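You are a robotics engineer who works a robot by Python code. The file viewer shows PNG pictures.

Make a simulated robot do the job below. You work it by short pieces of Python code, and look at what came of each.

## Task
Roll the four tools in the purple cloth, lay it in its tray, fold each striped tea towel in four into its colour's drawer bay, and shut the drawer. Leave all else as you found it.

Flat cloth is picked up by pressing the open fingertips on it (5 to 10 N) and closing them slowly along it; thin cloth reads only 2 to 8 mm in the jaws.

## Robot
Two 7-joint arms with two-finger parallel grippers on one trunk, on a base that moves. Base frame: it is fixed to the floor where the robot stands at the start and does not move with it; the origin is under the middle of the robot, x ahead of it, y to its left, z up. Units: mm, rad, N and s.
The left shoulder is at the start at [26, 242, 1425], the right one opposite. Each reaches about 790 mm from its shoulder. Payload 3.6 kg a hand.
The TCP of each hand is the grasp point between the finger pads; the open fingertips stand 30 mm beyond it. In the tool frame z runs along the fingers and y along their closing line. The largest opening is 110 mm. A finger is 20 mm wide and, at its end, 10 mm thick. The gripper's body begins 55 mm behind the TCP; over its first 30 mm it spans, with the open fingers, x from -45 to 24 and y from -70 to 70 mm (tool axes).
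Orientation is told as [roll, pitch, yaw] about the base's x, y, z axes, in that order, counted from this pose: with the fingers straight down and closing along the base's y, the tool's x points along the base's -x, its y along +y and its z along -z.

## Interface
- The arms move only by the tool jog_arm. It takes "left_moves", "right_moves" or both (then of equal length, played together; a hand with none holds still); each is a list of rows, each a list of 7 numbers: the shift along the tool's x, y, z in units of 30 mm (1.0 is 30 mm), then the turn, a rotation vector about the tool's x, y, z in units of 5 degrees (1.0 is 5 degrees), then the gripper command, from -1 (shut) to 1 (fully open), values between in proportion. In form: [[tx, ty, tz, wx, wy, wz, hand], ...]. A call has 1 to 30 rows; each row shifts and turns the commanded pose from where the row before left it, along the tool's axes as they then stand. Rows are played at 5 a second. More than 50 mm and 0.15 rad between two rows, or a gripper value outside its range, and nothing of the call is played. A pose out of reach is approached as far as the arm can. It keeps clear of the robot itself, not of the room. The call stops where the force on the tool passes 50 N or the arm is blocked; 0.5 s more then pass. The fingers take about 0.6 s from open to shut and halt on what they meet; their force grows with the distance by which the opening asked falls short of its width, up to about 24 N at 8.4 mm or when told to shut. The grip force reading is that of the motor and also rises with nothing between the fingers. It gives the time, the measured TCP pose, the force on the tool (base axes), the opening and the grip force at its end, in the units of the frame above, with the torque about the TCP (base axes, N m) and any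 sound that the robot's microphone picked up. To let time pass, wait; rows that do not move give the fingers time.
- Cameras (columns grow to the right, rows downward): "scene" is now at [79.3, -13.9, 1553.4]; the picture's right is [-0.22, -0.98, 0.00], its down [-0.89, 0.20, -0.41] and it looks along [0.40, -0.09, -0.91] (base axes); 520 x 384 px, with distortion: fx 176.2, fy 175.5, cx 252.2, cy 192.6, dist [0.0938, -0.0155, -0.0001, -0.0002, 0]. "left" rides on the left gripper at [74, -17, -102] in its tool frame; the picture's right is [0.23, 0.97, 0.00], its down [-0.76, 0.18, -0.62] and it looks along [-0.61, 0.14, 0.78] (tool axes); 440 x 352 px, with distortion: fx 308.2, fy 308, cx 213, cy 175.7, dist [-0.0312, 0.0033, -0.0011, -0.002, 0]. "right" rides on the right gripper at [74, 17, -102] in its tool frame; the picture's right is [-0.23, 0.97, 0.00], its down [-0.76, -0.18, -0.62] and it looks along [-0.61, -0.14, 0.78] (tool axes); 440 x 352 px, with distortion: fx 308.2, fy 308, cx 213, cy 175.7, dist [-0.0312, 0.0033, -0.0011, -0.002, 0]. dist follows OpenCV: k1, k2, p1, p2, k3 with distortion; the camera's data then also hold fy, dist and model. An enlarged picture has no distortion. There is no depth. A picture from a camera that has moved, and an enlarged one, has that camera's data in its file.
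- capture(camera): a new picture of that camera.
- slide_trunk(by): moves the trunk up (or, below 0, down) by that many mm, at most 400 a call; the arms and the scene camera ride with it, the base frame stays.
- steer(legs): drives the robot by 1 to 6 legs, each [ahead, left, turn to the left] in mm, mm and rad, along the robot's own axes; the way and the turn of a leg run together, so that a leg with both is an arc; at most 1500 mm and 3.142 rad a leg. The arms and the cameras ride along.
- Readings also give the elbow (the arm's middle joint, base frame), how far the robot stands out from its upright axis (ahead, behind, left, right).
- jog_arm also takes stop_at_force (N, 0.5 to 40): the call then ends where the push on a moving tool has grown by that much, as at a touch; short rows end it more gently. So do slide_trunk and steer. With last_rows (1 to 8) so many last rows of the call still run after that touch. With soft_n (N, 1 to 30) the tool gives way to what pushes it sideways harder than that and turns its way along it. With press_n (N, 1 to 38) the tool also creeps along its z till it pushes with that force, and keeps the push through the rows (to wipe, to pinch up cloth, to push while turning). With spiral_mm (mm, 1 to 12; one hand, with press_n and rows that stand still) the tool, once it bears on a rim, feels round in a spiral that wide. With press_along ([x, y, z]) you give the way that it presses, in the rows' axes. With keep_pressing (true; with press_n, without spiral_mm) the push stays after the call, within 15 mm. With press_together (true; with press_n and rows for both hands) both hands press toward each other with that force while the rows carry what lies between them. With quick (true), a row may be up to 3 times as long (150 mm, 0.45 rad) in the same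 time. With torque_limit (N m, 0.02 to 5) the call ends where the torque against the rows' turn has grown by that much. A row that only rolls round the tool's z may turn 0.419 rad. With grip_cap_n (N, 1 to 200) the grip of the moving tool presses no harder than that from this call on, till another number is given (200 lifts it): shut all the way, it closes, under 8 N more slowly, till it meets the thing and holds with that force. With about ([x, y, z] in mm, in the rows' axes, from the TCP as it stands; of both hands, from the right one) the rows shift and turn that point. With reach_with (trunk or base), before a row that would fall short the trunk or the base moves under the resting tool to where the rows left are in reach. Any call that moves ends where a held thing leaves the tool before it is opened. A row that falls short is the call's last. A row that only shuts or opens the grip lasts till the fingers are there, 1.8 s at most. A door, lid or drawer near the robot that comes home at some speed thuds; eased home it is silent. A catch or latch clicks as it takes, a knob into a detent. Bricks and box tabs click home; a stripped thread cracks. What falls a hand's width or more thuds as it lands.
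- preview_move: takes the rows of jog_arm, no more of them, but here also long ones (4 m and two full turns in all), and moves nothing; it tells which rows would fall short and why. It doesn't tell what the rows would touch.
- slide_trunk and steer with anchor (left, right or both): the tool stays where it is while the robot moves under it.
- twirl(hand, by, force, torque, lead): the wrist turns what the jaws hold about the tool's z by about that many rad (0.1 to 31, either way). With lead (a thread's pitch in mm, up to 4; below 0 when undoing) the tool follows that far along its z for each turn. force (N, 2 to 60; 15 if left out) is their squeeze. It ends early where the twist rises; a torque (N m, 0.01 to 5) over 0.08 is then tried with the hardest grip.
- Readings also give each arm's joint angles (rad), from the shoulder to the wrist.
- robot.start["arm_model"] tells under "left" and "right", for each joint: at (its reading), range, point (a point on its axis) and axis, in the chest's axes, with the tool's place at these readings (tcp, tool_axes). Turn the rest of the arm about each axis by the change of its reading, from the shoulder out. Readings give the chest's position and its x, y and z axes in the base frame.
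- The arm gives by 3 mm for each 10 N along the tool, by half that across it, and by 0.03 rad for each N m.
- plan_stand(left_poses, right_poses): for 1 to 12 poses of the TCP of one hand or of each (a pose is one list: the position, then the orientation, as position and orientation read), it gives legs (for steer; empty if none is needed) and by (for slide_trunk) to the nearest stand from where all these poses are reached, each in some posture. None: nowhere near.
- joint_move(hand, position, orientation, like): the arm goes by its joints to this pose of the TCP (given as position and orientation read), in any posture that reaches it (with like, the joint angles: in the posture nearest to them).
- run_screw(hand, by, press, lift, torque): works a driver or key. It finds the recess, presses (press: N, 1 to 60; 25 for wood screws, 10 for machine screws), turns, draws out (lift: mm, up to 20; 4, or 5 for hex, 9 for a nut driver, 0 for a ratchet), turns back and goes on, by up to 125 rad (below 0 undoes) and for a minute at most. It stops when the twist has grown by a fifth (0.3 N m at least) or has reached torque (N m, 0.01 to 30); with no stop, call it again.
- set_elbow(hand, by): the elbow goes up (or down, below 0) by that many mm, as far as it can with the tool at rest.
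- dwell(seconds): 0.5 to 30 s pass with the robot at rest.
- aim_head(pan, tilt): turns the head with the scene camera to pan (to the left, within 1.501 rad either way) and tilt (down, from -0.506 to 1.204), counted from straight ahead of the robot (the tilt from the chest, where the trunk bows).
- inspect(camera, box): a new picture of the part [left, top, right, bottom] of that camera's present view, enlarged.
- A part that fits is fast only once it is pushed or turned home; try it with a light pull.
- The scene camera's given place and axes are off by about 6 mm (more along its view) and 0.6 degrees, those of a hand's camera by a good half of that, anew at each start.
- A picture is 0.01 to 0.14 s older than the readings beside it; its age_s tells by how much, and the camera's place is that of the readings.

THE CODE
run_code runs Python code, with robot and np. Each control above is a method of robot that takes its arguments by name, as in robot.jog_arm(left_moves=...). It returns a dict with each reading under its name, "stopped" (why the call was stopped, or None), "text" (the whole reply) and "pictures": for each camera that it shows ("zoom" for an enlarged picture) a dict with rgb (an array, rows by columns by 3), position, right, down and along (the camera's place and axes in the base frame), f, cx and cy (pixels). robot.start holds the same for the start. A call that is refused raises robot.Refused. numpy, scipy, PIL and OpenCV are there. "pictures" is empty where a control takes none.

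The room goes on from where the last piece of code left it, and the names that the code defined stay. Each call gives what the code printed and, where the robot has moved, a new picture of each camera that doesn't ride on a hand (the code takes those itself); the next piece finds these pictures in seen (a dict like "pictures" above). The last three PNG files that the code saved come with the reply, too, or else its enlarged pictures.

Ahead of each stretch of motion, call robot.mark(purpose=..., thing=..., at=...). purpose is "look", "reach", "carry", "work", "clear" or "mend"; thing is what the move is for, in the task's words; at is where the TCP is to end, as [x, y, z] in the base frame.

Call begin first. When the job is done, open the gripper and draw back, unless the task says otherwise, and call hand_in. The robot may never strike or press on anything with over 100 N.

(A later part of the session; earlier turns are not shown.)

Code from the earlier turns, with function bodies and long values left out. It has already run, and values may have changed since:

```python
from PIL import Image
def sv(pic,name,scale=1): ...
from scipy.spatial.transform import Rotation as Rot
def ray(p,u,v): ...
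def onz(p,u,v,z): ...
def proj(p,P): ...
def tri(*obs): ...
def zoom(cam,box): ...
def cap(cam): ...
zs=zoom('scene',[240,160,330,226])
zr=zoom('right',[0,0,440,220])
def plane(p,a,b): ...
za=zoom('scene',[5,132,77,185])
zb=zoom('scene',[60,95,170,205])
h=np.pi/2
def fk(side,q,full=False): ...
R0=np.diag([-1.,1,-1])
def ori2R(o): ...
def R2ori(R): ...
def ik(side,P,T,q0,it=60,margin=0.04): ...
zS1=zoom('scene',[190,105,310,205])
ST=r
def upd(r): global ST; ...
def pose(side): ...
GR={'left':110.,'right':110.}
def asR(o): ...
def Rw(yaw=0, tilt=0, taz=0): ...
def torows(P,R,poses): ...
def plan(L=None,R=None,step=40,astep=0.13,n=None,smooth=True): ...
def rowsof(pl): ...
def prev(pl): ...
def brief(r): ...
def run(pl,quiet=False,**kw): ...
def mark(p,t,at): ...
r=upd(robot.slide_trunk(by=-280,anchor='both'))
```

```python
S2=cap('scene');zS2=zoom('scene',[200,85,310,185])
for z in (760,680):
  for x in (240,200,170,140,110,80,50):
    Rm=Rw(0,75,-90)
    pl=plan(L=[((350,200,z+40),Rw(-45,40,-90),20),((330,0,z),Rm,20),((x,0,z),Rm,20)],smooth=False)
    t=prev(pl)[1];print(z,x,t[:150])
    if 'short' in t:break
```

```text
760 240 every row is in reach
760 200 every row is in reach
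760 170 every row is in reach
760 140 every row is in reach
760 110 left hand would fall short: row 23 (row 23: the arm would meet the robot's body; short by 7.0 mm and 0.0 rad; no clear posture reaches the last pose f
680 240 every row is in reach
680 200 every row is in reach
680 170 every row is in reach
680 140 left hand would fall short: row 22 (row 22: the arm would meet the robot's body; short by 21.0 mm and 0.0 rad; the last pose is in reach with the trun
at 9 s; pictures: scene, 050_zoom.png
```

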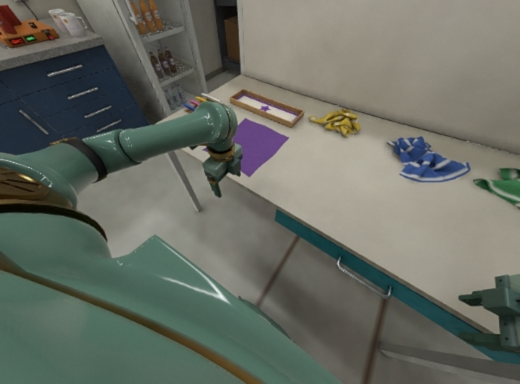

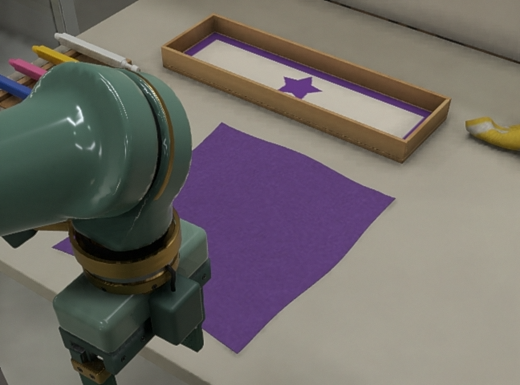

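```python
print(tri((zb,447/2,346/2),(zS2,221,123)),tri((zb,822/2,295/2),(zS2,395,198)),tri((zb,805/2,665/2),(zS2,237,353)))
print(tri((zb,786/2,232/2),(zS2,403,163)))
print(onz(S2,199,210,0),onz(S2,383,353,0))
for z in (750,770):print([onz(S2,u,v,z) for u,v in [(167,142),(276,210),(440,309)]])
print(S2['position'])
```

```text
(array([825. , 560.1, 815.5]), [0.8, 0.8]) (array([813.9, 294.9, 815.3]), [0.0, 0.0]) (array([527. , 326.4, 784.2]), [0.9, 0.9])
(array([879.6, 318.6, 817.3]), [0.6, 0.6])
[515.5 865.6   0. ] [ 446.7 -597.1    0. ]
[array([505.4, 821.8, 750. ]), array([470.5, 161.4, 750. ]), array([ 453.3, -341.6,  750. ])]
[array([493. , 795.7, 770. ]), array([459.2, 157.4, 770. ]), array([ 442.6, -328.7,  770. ])]
[ 133.9   43.  1346.8]
at 9 s; pictures: none, as the robot has not moved
```

```python
mark('reach','the four tools',[660,780,910])
r=upd(robot.steer(legs=[[270,480,0]]));print(r['text'])
S3=cap('scene')
zS3a=zoom('scene',[260,60,520,252])
r=upd(robot.aim_head(pan=0.1,tilt=0.85))
S4=cap('scene');sv(S3,'a.png',2);sv(S4,'b.png',2)
```

```text
t: 12.8
left_position: [661.5, 769.7, 908.4]
left_orientation: [0.004, 0.002, -1.59]
left_ft_force: [-0.1, -0.3, 0.2]
left_torque: [-0.01, 0.02, -0.01]
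left_opening: 90.0
left_gripper_force: 0.0
left_joint angles: [0.628, 0.981, -0.639, 2.126, 1.895, -2.234, 0.052]
left_elbow: [451.9, 964.4, 1048.7]
right_position: [643.4, 179.4, 908.0]
right_orientation: [0.004, -0.001, 1.554]
right_ft_force: [-0.8, 1.4, 0.4]
right_torque: [-0.03, 0.02, -0.04]
right_opening: 60.1
right_gripper_force: 0.0
right_joint angles: [0.422, 0.71, -0.318, 2.159, 2.726, 2.866, 0.956]
right_elbow: [424.3, 34.3, 982.2]
trunk travel left (down, up): [-321.0, 442.0]
robot x, y, heading: [266.5, 475.3, -0.02]
stands out: [449.0, 295.0, 569.0, 515.0]
chest position: [313.6, 474.6, 1206.9]
chest axes: [[0.9914, -0.0159, -0.1297], [0.0161, 0.9999, 0.0004], [0.1296, -0.0025, 0.9916]]
head pan, tilt: [0.599, 0.948]
at 14 s; pictures: scene, a.png, b.png
```

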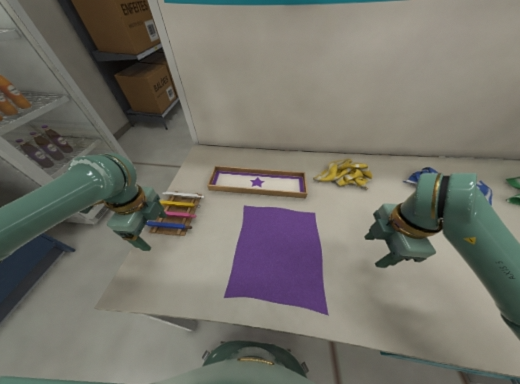

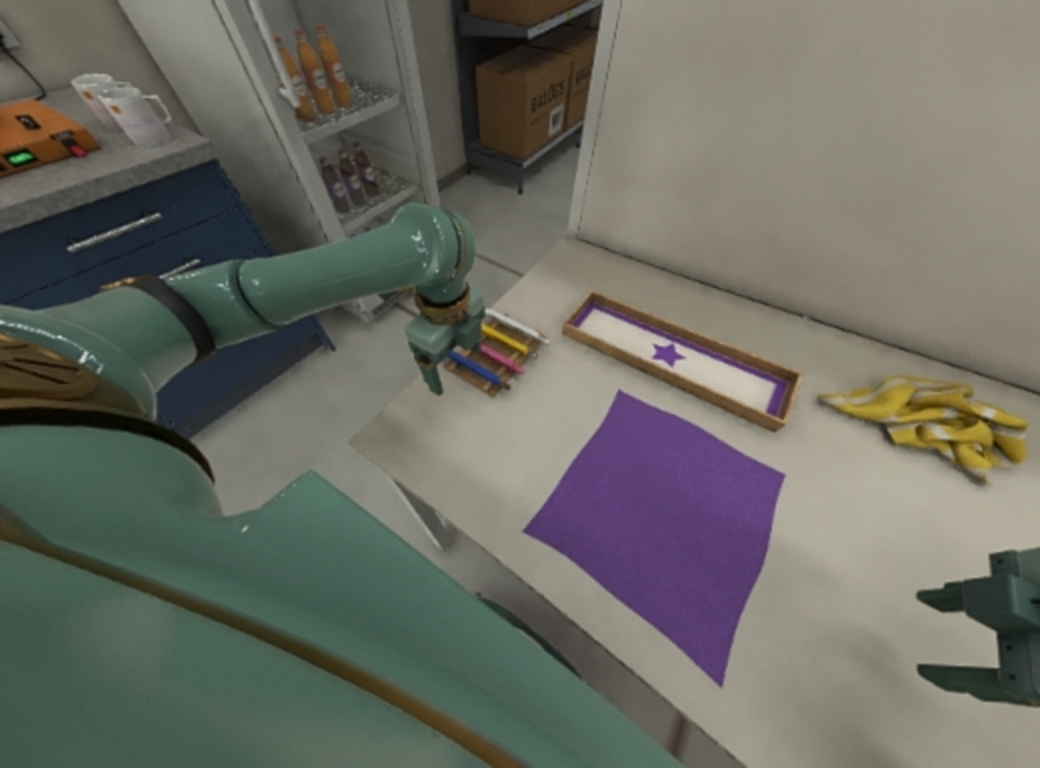

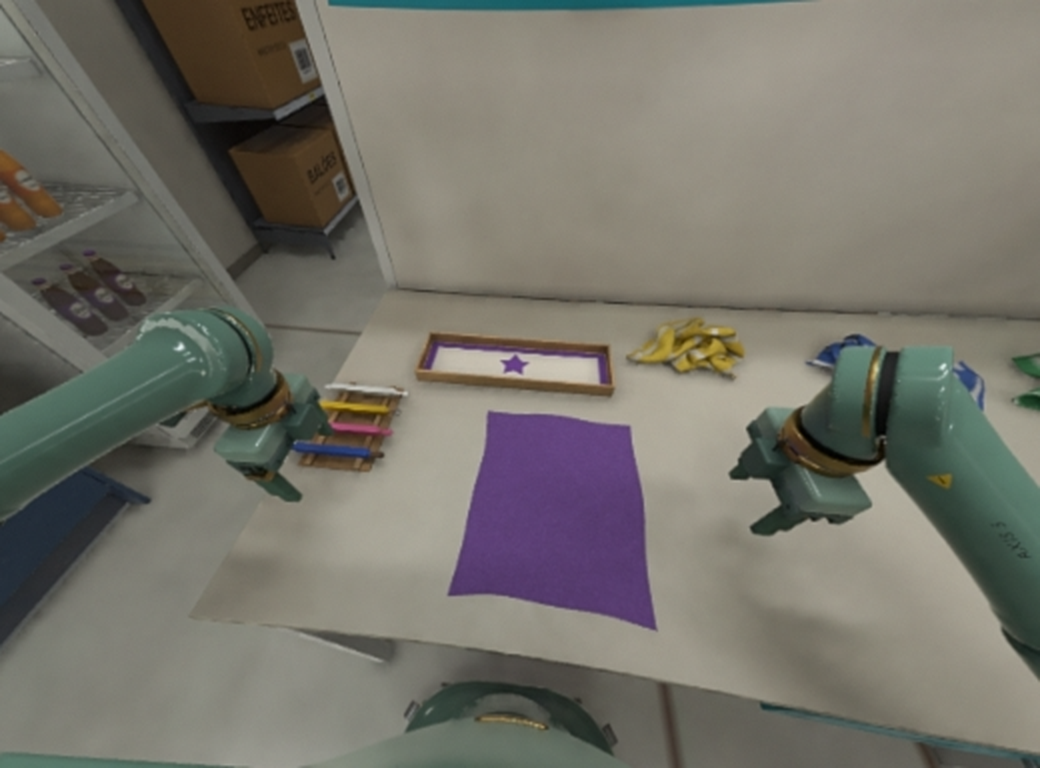

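```python
z4=zoom('scene',[180,160,380,320]);sv(z4,'a.png',2)
z4t=zoom('scene',[135,180,215,240]);sv(z4t,'b.png',2)
l=cap('left');rr=cap('right');HL4,HR4=l,rr
Image.fromarray(np.hstack([l['rgb'],rr['rgb']])).resize((1320,528)).save('c.png')
```

```text
at 14 s; pictures: a.png, b.png, c.png
```

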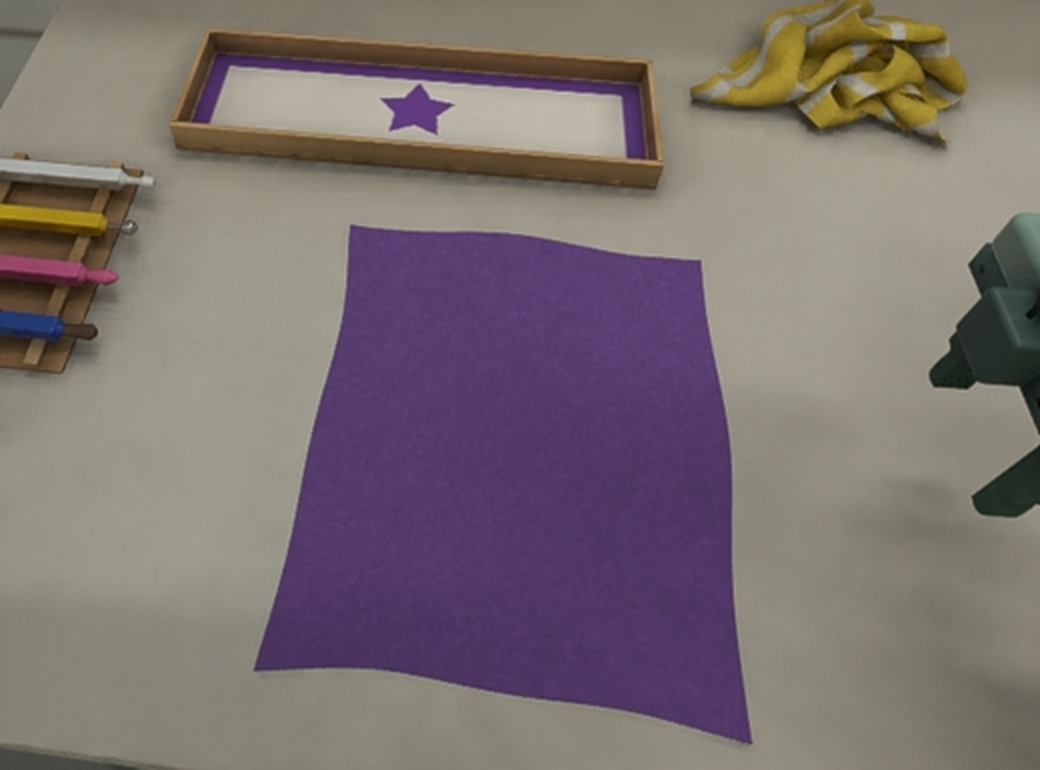

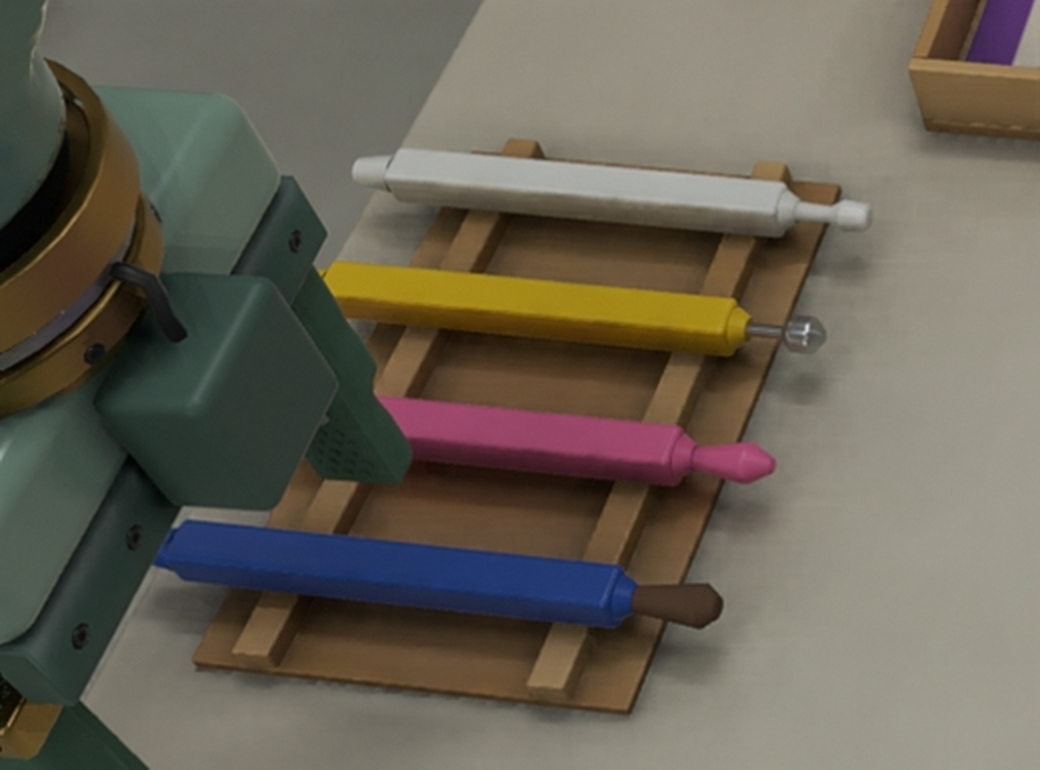

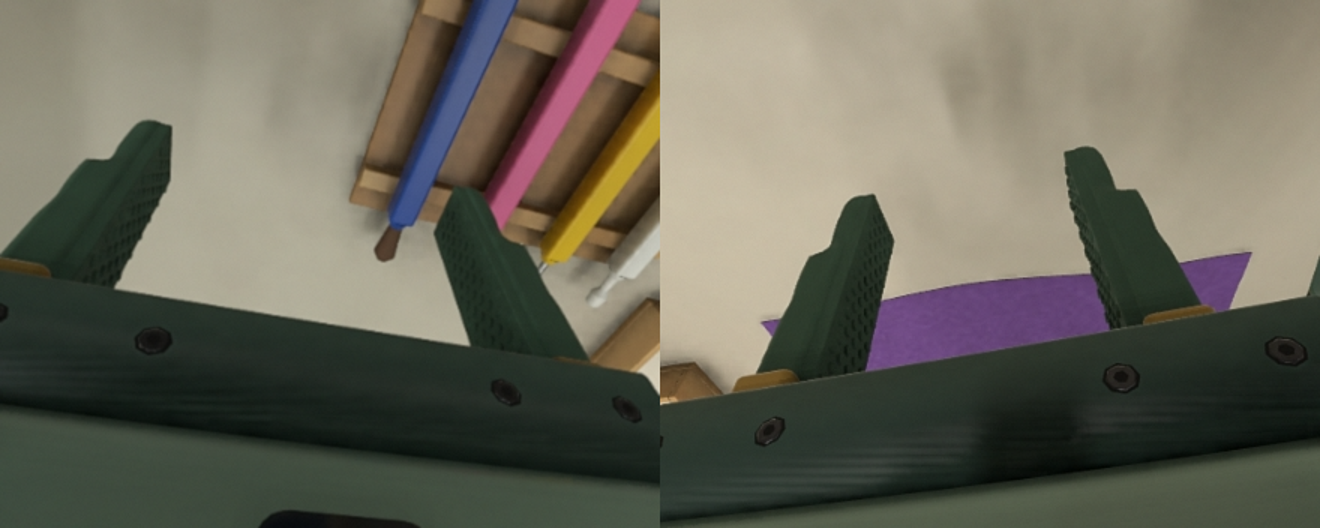

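```python
from scipy.optimize import least_squares
def U(p,u,v,s=1,ox=0): return (p,(u-ox+0.5)/s-0.5,(v+0.5)/s-0.5)
OBS={
'A':[('s',)+U(zb,447,346,2),('s',)+U(zS1,265,156),('s',)+U(zS2,221,123),('s',)+U(S3,619,390,2),('s',)+U(z4,350,225,2)],
'B':[('s',)+U(zb,822,295,2),('s',)+U(zS1,403,226),('s',)+U(zS2,395,198),('s',)+U(S3,785,475,2),('s',)+U(z4,701,261,2),('r',)+U(HR4,761,321,1.5,660)],
'C':[('s',)+U(zb,805,665,2),('s',)+U(zS1,283,359),('s',)+U(zS2,237,353),('s',)+U(S3,722,686,2),('s',)+U(z4,752,743,2),('r',)+U(HR4,1251,252,1.5,660)],
'D':[('s',)+U(zb,375,734,2),('s',)+U(zS1,135,269),('s',)+U(zS2,53,246),('s',)+U(S3,525,531,2),('s',)+U(z4,254,670,2)],
'brush':[('s',)+U(za,757,513,2),('s',)+U(z4t,723,604,2),('l',)+U(HL4,384,261,1.5)],
'whitetip':[('s',)+U(za,845,170,2),('s',)+U(z4t,872,216,2),('l',)+U(HL4,591,305,1.5)],
'rack':[('s',)+U(za,718,612,2),('s',)+U(z4t,631,708,2),('l',)+U(HL4,350,201,1.5)],
'trayNR':[('s',)+U(zb,786,232,2),('s',)+U(zS2,403,163),('s',)+U(z4,657,188,2)],
'trayFRtop':[('s',)+U(zb,772,90,2),('s',)+U(zS2,451,100),('s',)+U(z4,654,62,2)],
'trayFLtop':[('s',)+U(zb,240,162,2),('s',)+U(zS2,213,15),('s',)+U(z4,209,31,2)],
'trayNLtop':[('s',)+U(zb,205,281,2),('s',)+U(zS2,161,48),('s',)+U(z4,171,123,2)],
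'footR':[('s',)+U(zs,452,305,2),('r',)+U(zr,576,214,2)],
'footL':[('s',)+U(zs,137,360,2),('r',)+U(zr,850,166,2)],
}
CAL={'s':np.zeros(6),'l':np.zeros(6),'r':np.zeros(6)}
def fix(p,c,cal=None):
    x=(cal or CAL)[c];M=np.array([p['right'],p['down'],p['along']]).T
    M2=M@Rot.from_rotvec(x[3:]).as_matrix();q=dict(p)
    q['position']=np.array(p['position'])+M@x[:3];q['right'],q['down'],q['along']=M2.T
    return q
KNOWN=[]
def bundle():
    names=list(OBS);X0=np.array([tri(*[o[1:] for o in OBS[n]])[0] for n in names])
    def res(x):
        cal={'s':x[:6],'l':x[6:12],'r':x[12:18]};X=x[18:].reshape(-1,3);e=[]
        for n,P in zip(names,X):
            for c,p,u,v in OBS[n]:
                e+=list((proj(fix(p,c,cal),P)[0]-[u,v])/(0.6+p['f']*0.0015))
        for c,p,u,v,P,sg in KNOWN: e+=list((proj(fix(p,c,cal),P)[0]-[u,v])/(sg*(0.6+p['f']*0.0015)))
        zc=[X[names.index(k)][2] for k in 'ABCD'];e+=list((np.array(zc)-np.mean(zc))/0.5)
        e+=list(x[:3]/[4,4,7])+list(x[3:6]/0.007)
        for k in (6,12): e+=list(x[k:k+3]/2.5)+list(x[k+3:k+6]/0.004)
        return np.array(e)
    s=least_squares(res,np.r_[np.zeros(18),X0.ravel()],x_scale=np.r_[[1,1,1,.002,.002,.002]*3,np.ones(X0.size)])
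    for i,c in enumerate('slr'): CAL[c]=s.x[6*i:6*i+6];print(c,CAL[c][:3],np.round(np.degrees(CAL[c][3:]),2).tolist())
    print('rms',np.sqrt(np.mean(s.fun**2)),np.abs(s.fun).max())
    PT=dict(zip(names,s.x[18:].reshape(-1,3)))
    for n in names: print(n,PT[n])
    return PT
PT=bundle()
```

```text
s [ 3.1  4.7 13.1] [-0.41, 0.38, 0.87]
l [ 1.4  0.9 -0.6] [-0.04, 0.08, 0.03]
r [ 3.5  1.1 -1.1] [-0.01, 0.19, 0.16]
rms 0.47902819400795815 2.174887291783386
A [824.  540.1 804.3]
B [807.6 278.5 804.4]
C [506.9 300.6 804.1]
D [522.4 561.6 804.2]
brush [713.8 700.5 817.8]
whitetip [845.1 693.4 817.9]
rack [690.9 722.9 800.9]
trayNR [874.5 301.4 805.1]
trayFRtop [990.1 295.3 833.3]
trayFLtop [1010.5  683.   831. ]
trayNLtop [897.  691.5 830.2]
footR [ 437.7 -243.4  724.2]
footL [ 445.2 -102.1  721.9]
at 14 s; pictures: none, as the robot has not moved
```

```python
from PIL import ImageDraw
def tips(side):
    P,R=pose(side);o=ST[side+'_opening']/2
    return [P+R@np.array([x,s*(o+t),30]) for s in(-1,1) for t in (0,10) for x in (-10,10)]
def over(p,sets,scale=2):
    im=Image.fromarray(np.asarray(p['rgb']).astype(np.uint8)).resize((p['rgb'].shape[1]*scale,p['rgb'].shape[0]*scale),Image.LANCZOS);d=ImageDraw.Draw(im)
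    for q,pts,col in sets:
        for u,v in proj(q,pts):
            u=(u+.5)*scale-.5;v=(v+.5)*scale-.5;d.ellipse([u-2,v-2,u+2,v+2],fill=col)
    return im
zf=zoom('scene',[345,215,425,275]);zg=zoom('scene',[120,205,190,257])
over(zf,[(zf,tips('right'),'red'),(fix(zf,'s'),tips('right'),'yellow')]).save('a.png')
over(zg,[(zg,tips('left'),'red'),(fix(zg,'s'),tips('left'),'yellow')]).save('b.png')
a=over(HL4,[(HL4,tips('left'),'red'),(fix(HL4,'l'),tips('left'),'yellow')]);b=over(HR4,[(HR4,tips('right'),'red'),(fix(HR4,'r'),tips('right'),'yellow')])
Image.fromarray(np.hstack([np.array(a)[:450],np.array(b)[:450]])).save('c.png')
```

```text
at 14 s; pictures: a.png, b.png, c.png
```

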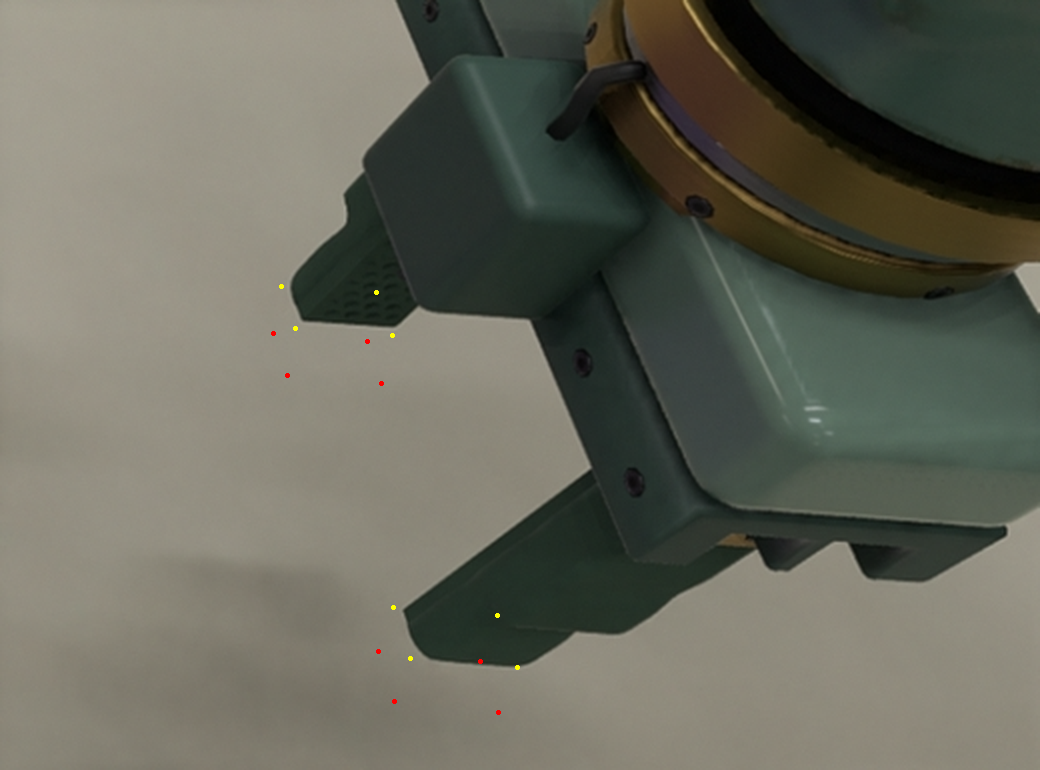

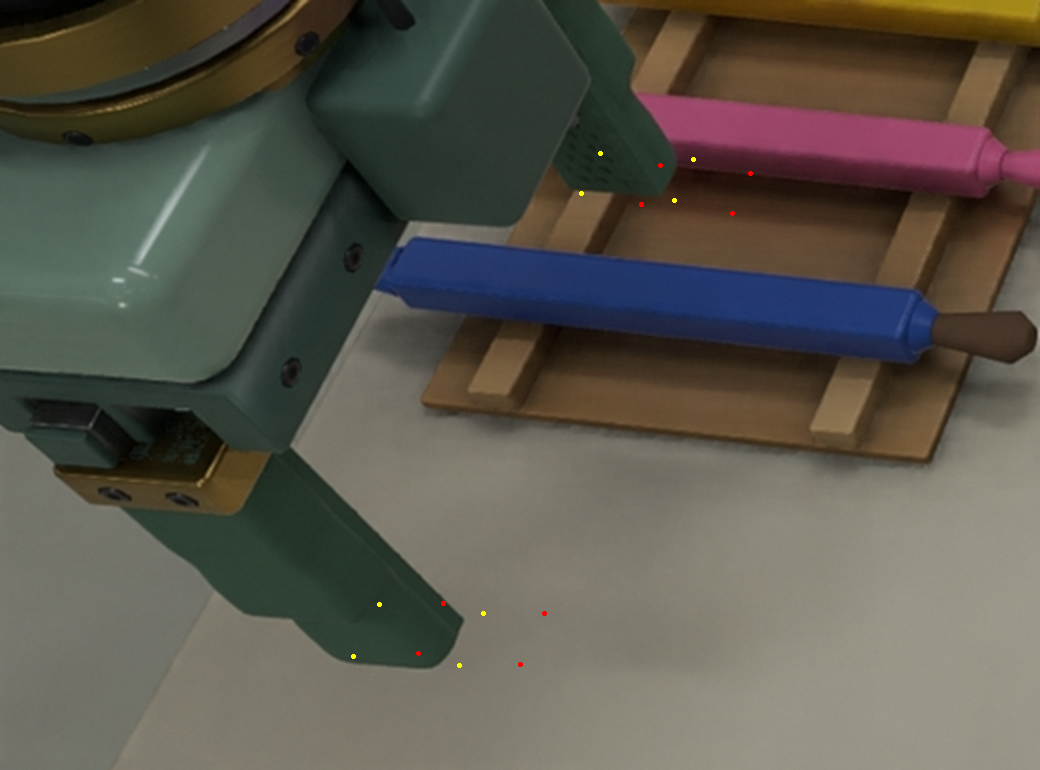

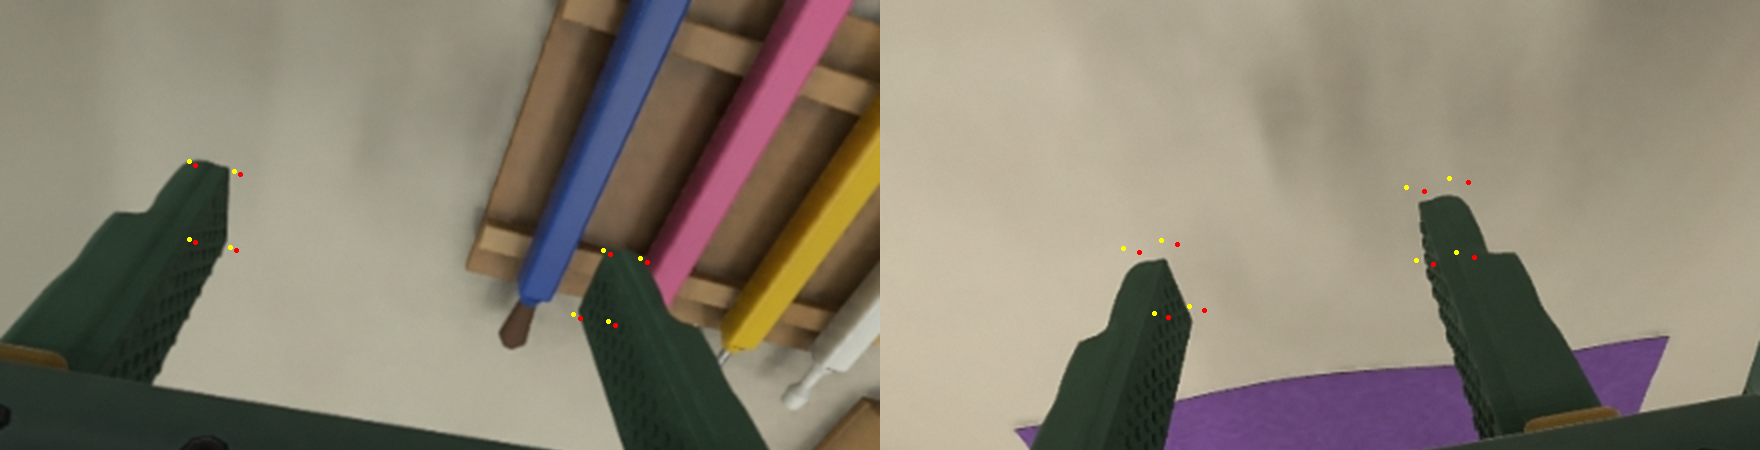

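```python
def tp(side,x,s):
    P,R=pose(side);return P+R@np.array([x,s*ST[side+'_opening']/2,30])
KNOWN=[('s',)+U(zf,303,320,2)+(tp('right',-10,-1),1),('s',)+U(zf,396,326,2)+(tp('right',10,-1),1),('s',)+U(zf,403,610,2)+(tp('right',-10,1),1),
('s',)+U(zg,574,190,2)+(tp('left',10,1),1),('s',)+U(zg,661,197,2)+(tp('left',-10,1),1),('s',)+U(zg,463,621,2)+(tp('left',-10,-1),1),
('l',)+U(HL4,229,168,2)+(tp('left',10,-1),1.5),('l',)+U(HL4,227,240,2)+(tp('left',-10,-1),1.5),('l',)+U(HL4,607,250,2)+(tp('left',10,1),1.5),('l',)+U(HL4,580,313,2)+(tp('left',-10,1),1.5),
('r',)+U(HR4,1165,260,2,880)+(tp('right',10,-1),1.5),('r',)+U(HR4,1192,321,2,880)+(tp('right',-10,-1),1.5),('r',)+U(HR4,1419,203,2,880)+(tp('right',10,1),1.5)]
PT=bundle()
def Z(cam,box): return fix(zoom(cam,box),cam[0])
def Cp(cam): return fix(cap(cam),cam[0])
def at(p,u,v,z,s=2): return onz(p,(u+.5)/s-.5,(v+.5)/s-.5,z)
zt=Z('scene',[165,190,205,240]);sv(zt,'a.png',2)
zh=Z('left',[220,0,440,220]);sv(zh,'b.png',2)
```

```text
s [ 5.1  5.4 16.9] [-0.51, 0.32, 1.01]
l [1.4 1.1 2.3] [-0.04, 0.08, -0.04]
r [ 1.9 -3.2  1.6] [-0.05, 0.19, 0.22]
rms 0.597121416178152 2.5246567942653475
A [825.8 539.3 799.2]
B [809.  277.2 799.2]
C [507.9 299.7 799. ]
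D [524.1 561.5 799.2]
brush [714.3 698.6 815.5]
whitetip [845.7 691.5 815.2]
rack [691.3 721.  798.8]
trayNR [875.9 300.1 799.8]
trayFRtop [991.9 293.8 827.7]
trayFLtop [1013.8  682.5  825.5]
trayNLtop [899.8 691.1 825. ]
footR [ 436.7 -244.4  718.6]
footL [ 444.1 -103.   716.8]
at 14 s; pictures: a.png, b.png
```

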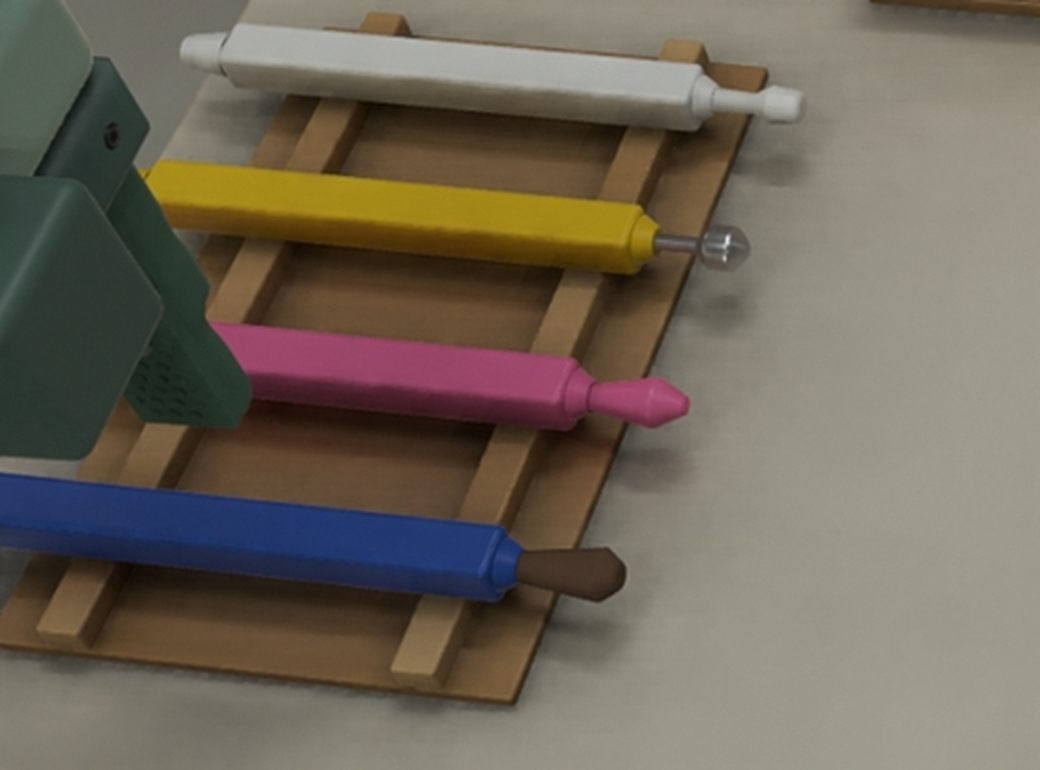

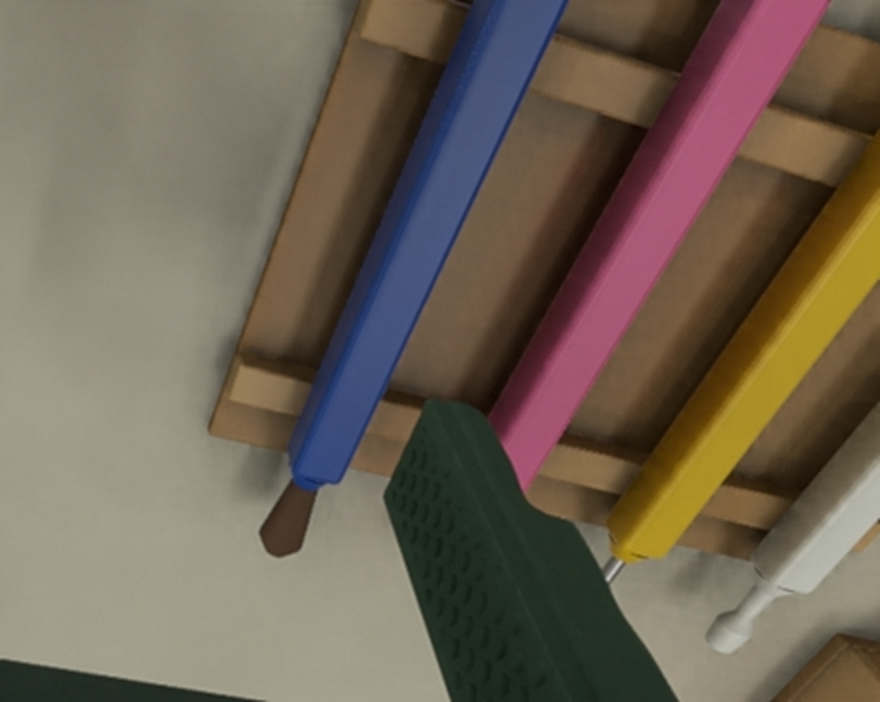

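```python
for a,b in [((503,527),(342,482)),((487,566),(305,478)),((490,602),(288,455)),((643,207),(663,556)),((630,240),(630,555)),((632,275),(608,525)),((393,670),(232,400)),((516,700),(209,431))]:
    print(tri(U(zt,*a,2),U(zh,*b,2)))
zT=821.5
z4tf=fix(z4t,'s')
print('blue',at(z4tf,183,520,zT),at(z4tf,620,565,zT),at(z4tf,170,553,zT),at(z4tf,606,598,zT))
print('pink',at(zt,215,323,zT),at(zt,578,359,zT),at(zt,563,395,zT))
print('yel',at(zt,158,160,zT),at(zt,643,207,zT),at(zt,630,240,zT))
print('white',at(zt,235,24,zT),at(zt,703,65,zT),at(zt,690,97,zT),'ends',at(zt,181,50,815.5),at(zt,805,104,815.5))
print('hand cam blue',at(zh,566,0,zT),at(zh,342,482,zT),at(zh,500,0,zT),at(zh,305,478,zT))
print('rails',at(zt,40,630,809),at(zt,75,635,809),at(zt,393,670,809),at(zt,435,676,809),at(zt,368,12,809),at(zt,700,42,809))
```

```text
(array([720.7, 726.6, 821. ]), [0.0, 0.0])
(array([711. , 726.6, 821.9]), [0.4, 0.4])
(array([707.4, 727.1, 813.5]), [0.8, 0.8])
(array([809.2, 721.1, 819.8]), [0.2, 0.2])
(array([798.9, 720.9, 821.4]), [0.3, 0.3])
(array([796.2, 722.3, 811.3]), [0.4, 0.4])
(array([689. , 740.8, 816.9]), [1.2, 1.2])
(array([691. , 721. , 798.9]), [0.3, 0.3])
blue [727.4 847.4 821.5] [721.  726.8 821.5] [717.4 846.4 821.5] [711.2 727.3 821.5]
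pink [769.3 809.7 821.5] [764.6 723.  821.5] [754.8 723.5 821.5]
yel [815.3 841.9 821.5] [808.3 720.4 821.5] [798.5 720.7 821.5]
white [859.3 839.8 821.5] [852.9 717.9 821.5] [842.5 718.4 821.5] ends [854.9 854.4 815.5] [846.8 692.  815.5]
hand cam blue [725.1 830.  821.5] [720.6 726.9 821.5] [714.  827.6 821.5] [711.6 726.1 821.5]
rails [696.3 824.8 809. ] [695.6 816.7 809. ] [691.6 744.9 809. ] [690.8 735.4 809. ] [875.8 815.6 809. ] [870.7 726.6 809. ]
at 14 s; pictures: none, as the robot has not moved
```

```python
mark('reach','the blue and pink tools',[741,781,842])
r=run(plan(L=[((735,780,895),Rw(-93),76),((741,781,870),Rw(-93),74)],step=[40,15]))
hl=Cp('left');zs_=Z('scene',[150,185,230,245])
over(hl,[(hl,tips('left'),'red'),(hl,[p-[0,0,28] for p in tips('left')],'yellow'),(hl,[[721,726.8,821.5],[711.2,727.3,821.5],[764.6,723,821.5],[754.8,723.5,821.5],[808.3,720.4,821.5]],'cyan')]).save('a.png');sv(zs_,'b.png',2)
```

```text
left [740.4 780.9 872.2] [  0.2  -0.3 -92.9] F [ 0.3 -0.6  1.1] open 73.5 gf 0.0 elb [ 487.3  919.1 1022.3] q [0.7, 0.77, -0.61, 1.74, 1.73, -2.22, -0.25]
right [643.4 179.6 908. ] [ 0.2 -0.1 89. ] F [ 0.5 -0.2 -0.3] open 60.1 gf 0.0 elb [424.3  34.3 982.2] q [0.42, 0.71, -0.32, 2.16, 2.73, 2.87, 0.96]
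t 15.5 stopped None ["left joints allow a turn about the tool's z of: [2.793, -3.316]"] chest [313.6, 474.8, 1207.0]
at 16 s; pictures: scene, a.png, b.png
```

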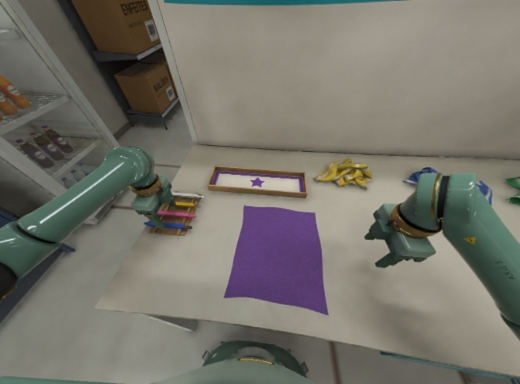

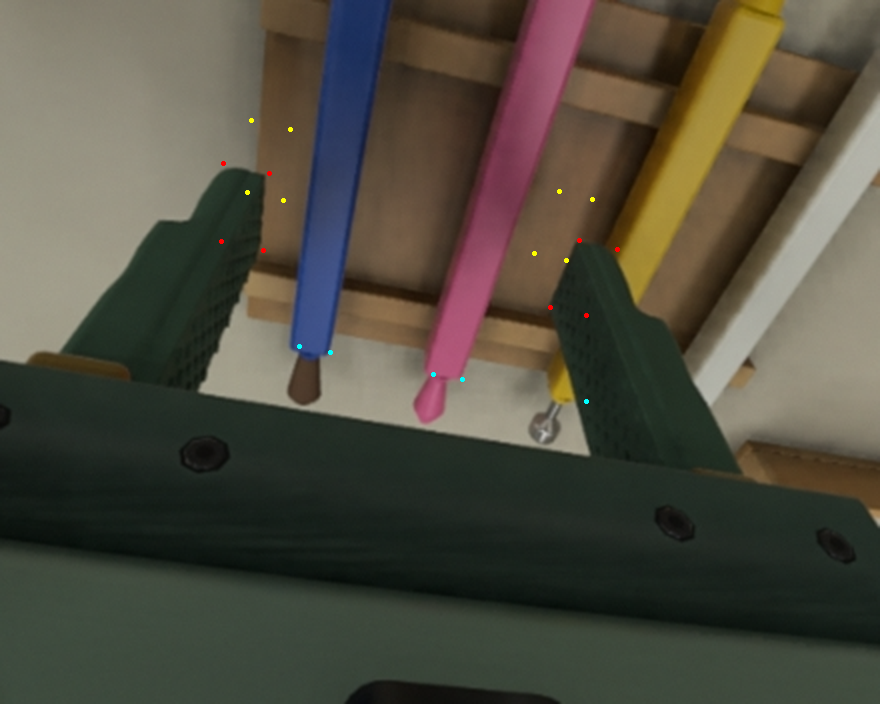

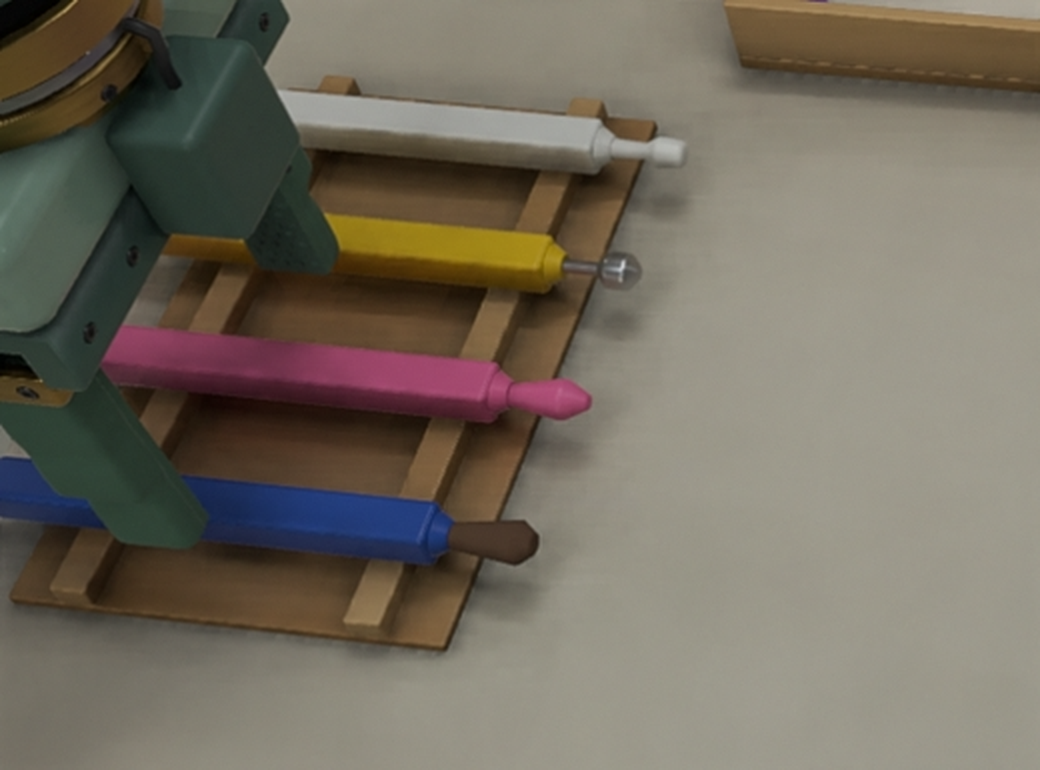

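```python
r=run(plan(L=[((740.5,781,841.5),Rw(-93),72)],step=12))
r=run(plan(L=[(None,None,26),(None,None,10)],n=[7,3]))
hl=Cp('left');zs_=Z('scene',[150,185,230,245])
sv(hl,'a.png',2);sv(zs_,'b.png',2)
```

```text
left [738.6 781.8 840.1] [  0.    0.2 -92.9] F [-0.3 -0.5  0.6] open 71.8 gf 0.0 elb [ 482.2  910.8 1006.2] q [0.65, 0.73, -0.6, 1.69, 1.61, -2.14, -0.34]
right [643.4 179.6 908. ] [ 0.2 -0.1 89. ] F [-0.5 -0.5  0.2] open 60.1 gf 0.1 elb [424.3  34.3 982.2] q [0.42, 0.71, -0.32, 2.16, 2.73, 2.87, 0.96]
t 16.7 stopped None ["left joints allow a turn about the tool's z of: [2.618, -3.316]"] chest [313.6, 474.8, 1207.0]
left [738.6 781.6 840.4] [ -0.4   0.1 -92.9] F [-0.5 -0.2  0.1] open 25.7 gf 23.2 elb [ 481.1  909.7 1005.5] q [0.65, 0.73, -0.61, 1.68, 1.62, -2.15, -0.33]
right [643.4 179.6 907.9] [ 0.2 -0.1 89. ] F [ 0.  -0.4  0.8] open 60.1 gf 0.0 elb [424.3  34.3 982.2] q [0.42, 0.71, -0.32, 2.16, 2.73, 2.87, 0.96]
t 34.7 stopped None ["left joints allow a turn about the tool's z of: [2.618, -3.316]"] chest [313.7, 474.8, 1207.0]
at 35 s; pictures: scene, a.png, b.png
```

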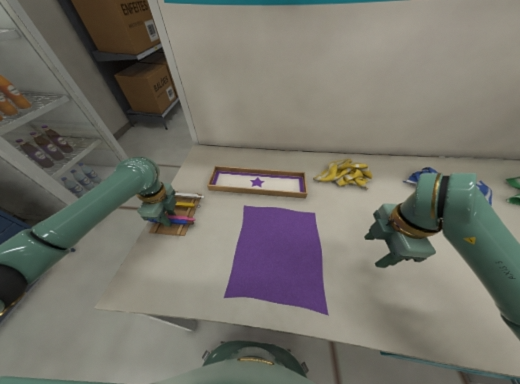

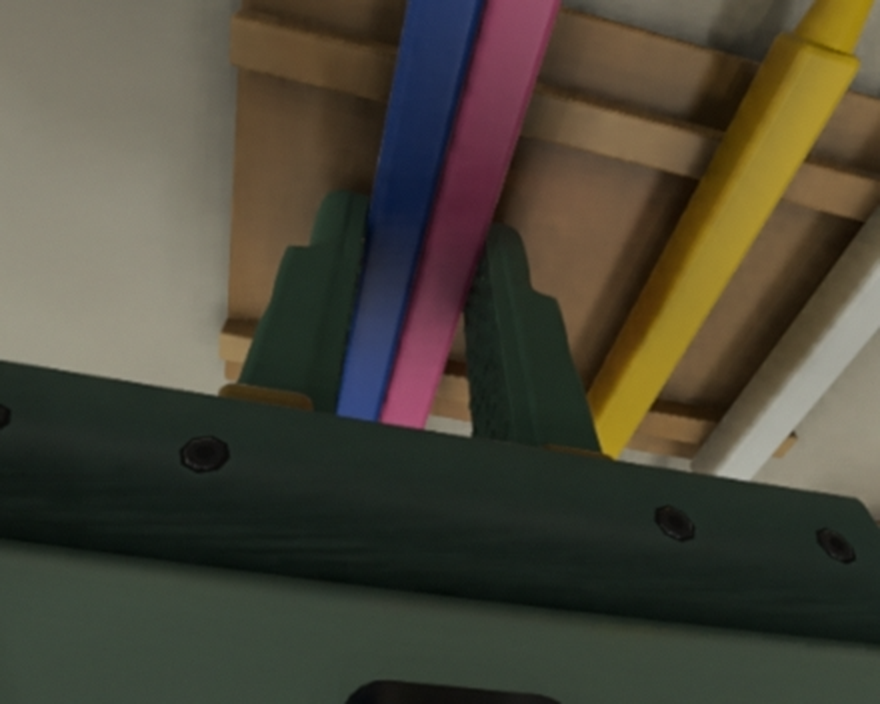

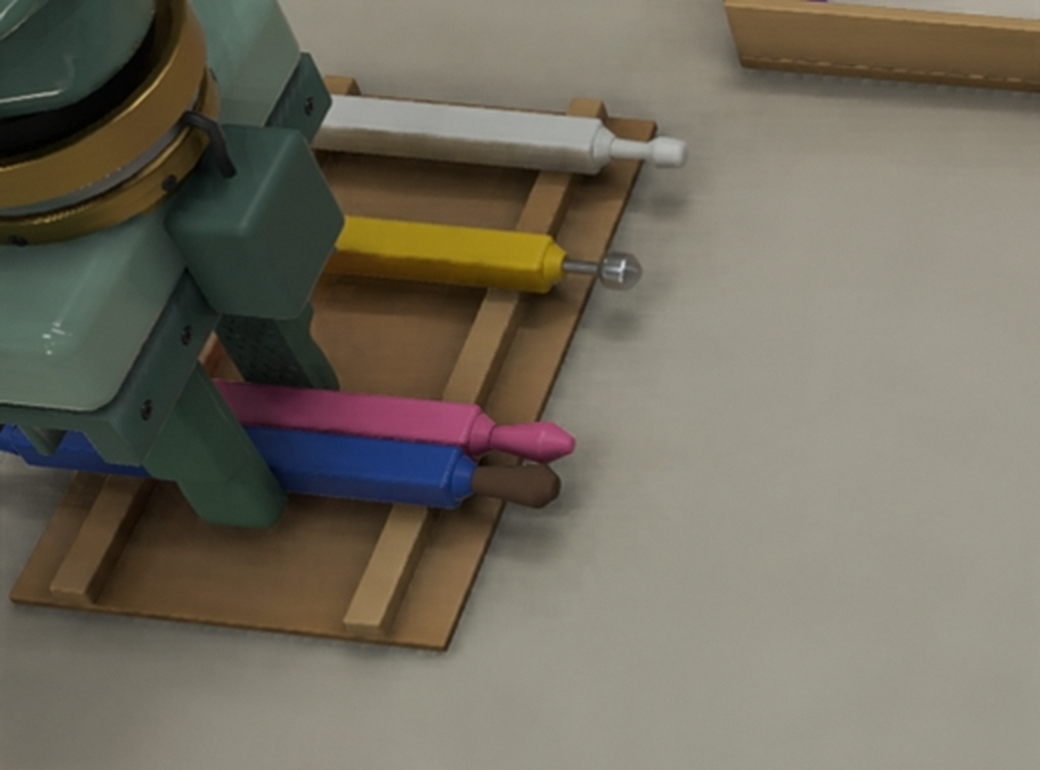

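```python
mark('carry','the blue and pink tools',[727,415,831])
r=run(plan(L=[((738,778,872),),((730,450,872),Rw(-93.8)),((727,415,856),),((727,415,838),)],step=[18,40,25,10]))
P,Rm=pose('left')
r=run(plan(L=[((727,415,824),Rw(-93.8))],step=1.3,smooth=False),stop_at_force=2.5)
hl=Cp('left');zs_=Z('scene',[225,195,335,277])
sv(hl,'a.png',2);sv(zs_,'b.png',2)
```

```text
left [726.4 413.4 836.7] [  0.2   0.1 -93.9] F [ 1.2  0.3 -0.1] open 25.7 gf 23.3 elb [ 568.4  655.9 1005.1] q [0.94, -0.1, -1.07, 1.23, 1.4, -2.15, 0.17]
right [643.4 179.4 907.9] [ 0.2 -0.1 89. ] F [-0.2 -0.2 -0.1] open 60.1 gf 0.0 elb [424.3  34.3 982.2] q [0.42, 0.71, -0.32, 2.16, 2.73, 2.87, 0.96]
t 38.6 stopped None ["left joints allow a turn about the tool's z of: [3.142, -2.967]"] chest [313.8, 474.5, 1206.6]
left [729.8 415.1 831.6] [  0.1   0.1 -93.9] F [1.1 0.4 1.8] open 25.7 gf 23.4 elb [ 569.7  658.9 1001.6] q [0.94, -0.1, -1.07, 1.22, 1.38, -2.13, 0.15]
right [643.2 179.6 907.8] [ 0.2 -0.1 89. ] F [-0.5 -0.4 -0.4] open 60.1 gf 0.1 elb [424.3  34.3 982.2] q [0.42, 0.71, -0.32, 2.16, 2.73, 2.87, 0.96]
t 40.6 stopped stopped in row 7 (left hand): the force on the tool changed by as much as was asked; the commanded pose now lies on the row's line, as far along as the tool got ["left joints allow a turn about the tool's z of: [3.142, -2.967]", "stopped in row 7 (left hand): the force on the tool changed by as much as was asked; the commanded pose now lies on the row's line, as far along as the tool got"] chest [313.6, 474.6, 1206.6]
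at 41 s; pictures: scene, a.png, b.png
```

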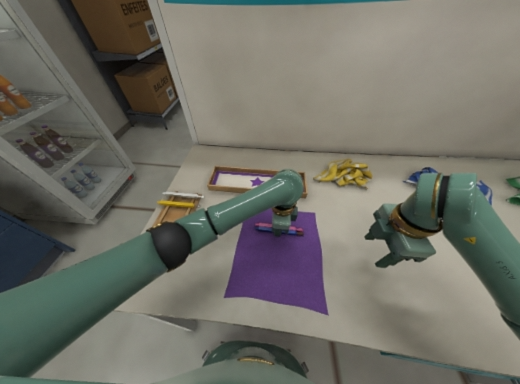

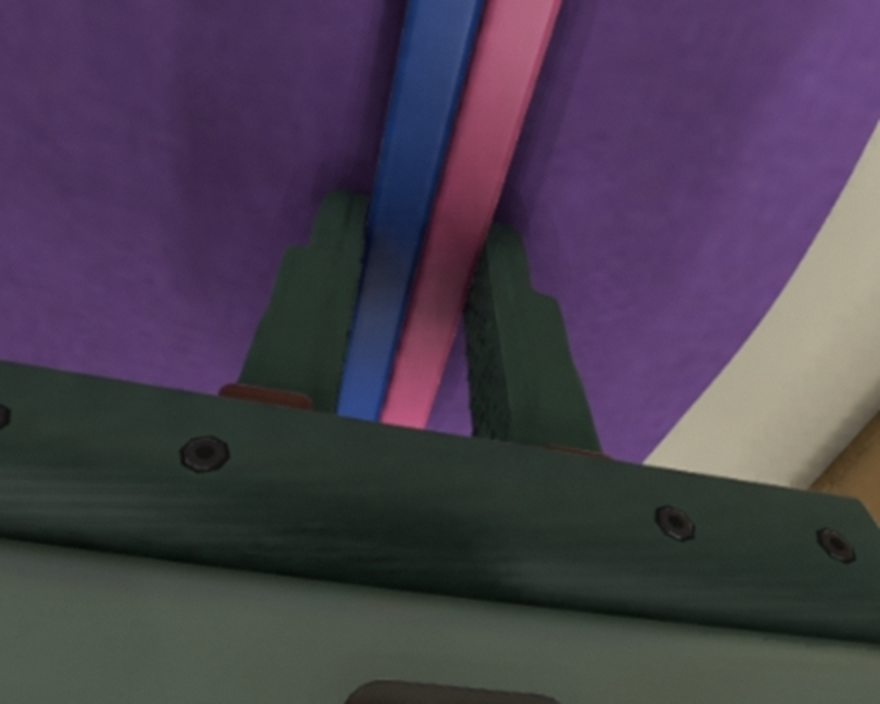

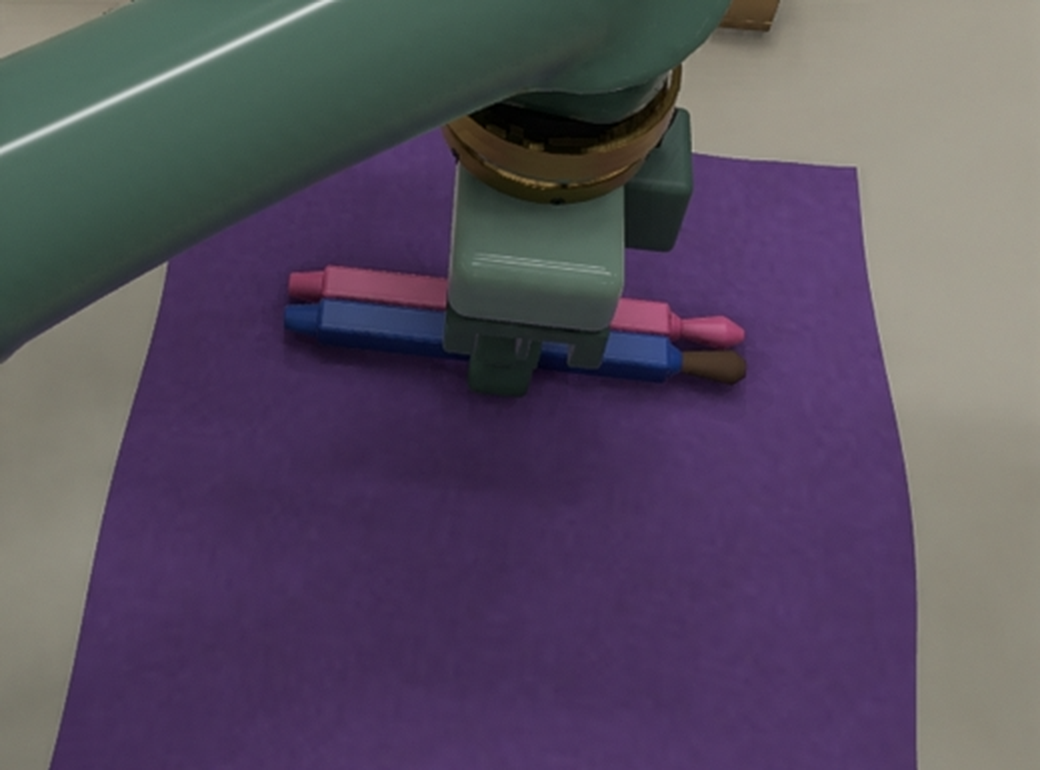

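```python
P1,_=pose('left')
mark('clear','the blue and pink tools',P1+[0,0,35])
r=run(plan(L=[(P1+[0,0,0.6],None,32),(P1+[0,0,1.5],None,36),(P1+[0,0,3],None,38),(P1+[0,0,30],None,42)],n=[1,1,1,2],smooth=False),quiet=True)
mark('reach','the yellow and white tools',[829,777,841])
r=run(plan(L=[((745,470,880),None,55),((825,765,882),Rw(-93),74),((829,777,866),Rw(-93),74)],step=[35,42,12]))
hl=Cp('left');zs_=Z('scene',[225,195,335,277])
over(hl,[(hl,[p-[0,0,25] for p in tips('left')],'yellow')]).save('a.png');sv(zs_,'b.png',2)
```

```text
left [829.3 774.  865.8] [ -0.1   0.  -92.9] F [0.2 0.7 0.5] open 73.4 gf 0.0 elb [ 555.9  859.9 1029.3] q [0.93, 0.55, -0.65, 1.28, 1.57, -2.16, -0.5]
right [643.4 179.6 907.9] [ 0.2 -0.1 89. ] F [ 0.5 -0.5  0.3] open 60.1 gf 0.0 elb [421.1  34.7 980.1] q [0.42, 0.71, -0.32, 2.16, 2.73, 2.87, 0.96]
t 45.5 stopped None ["left joints allow a turn about the tool's z of: [2.443, -3.491]"] chest [313.8, 474.7, 1206.4]
at 45 s; pictures: scene, a.png, b.png
```

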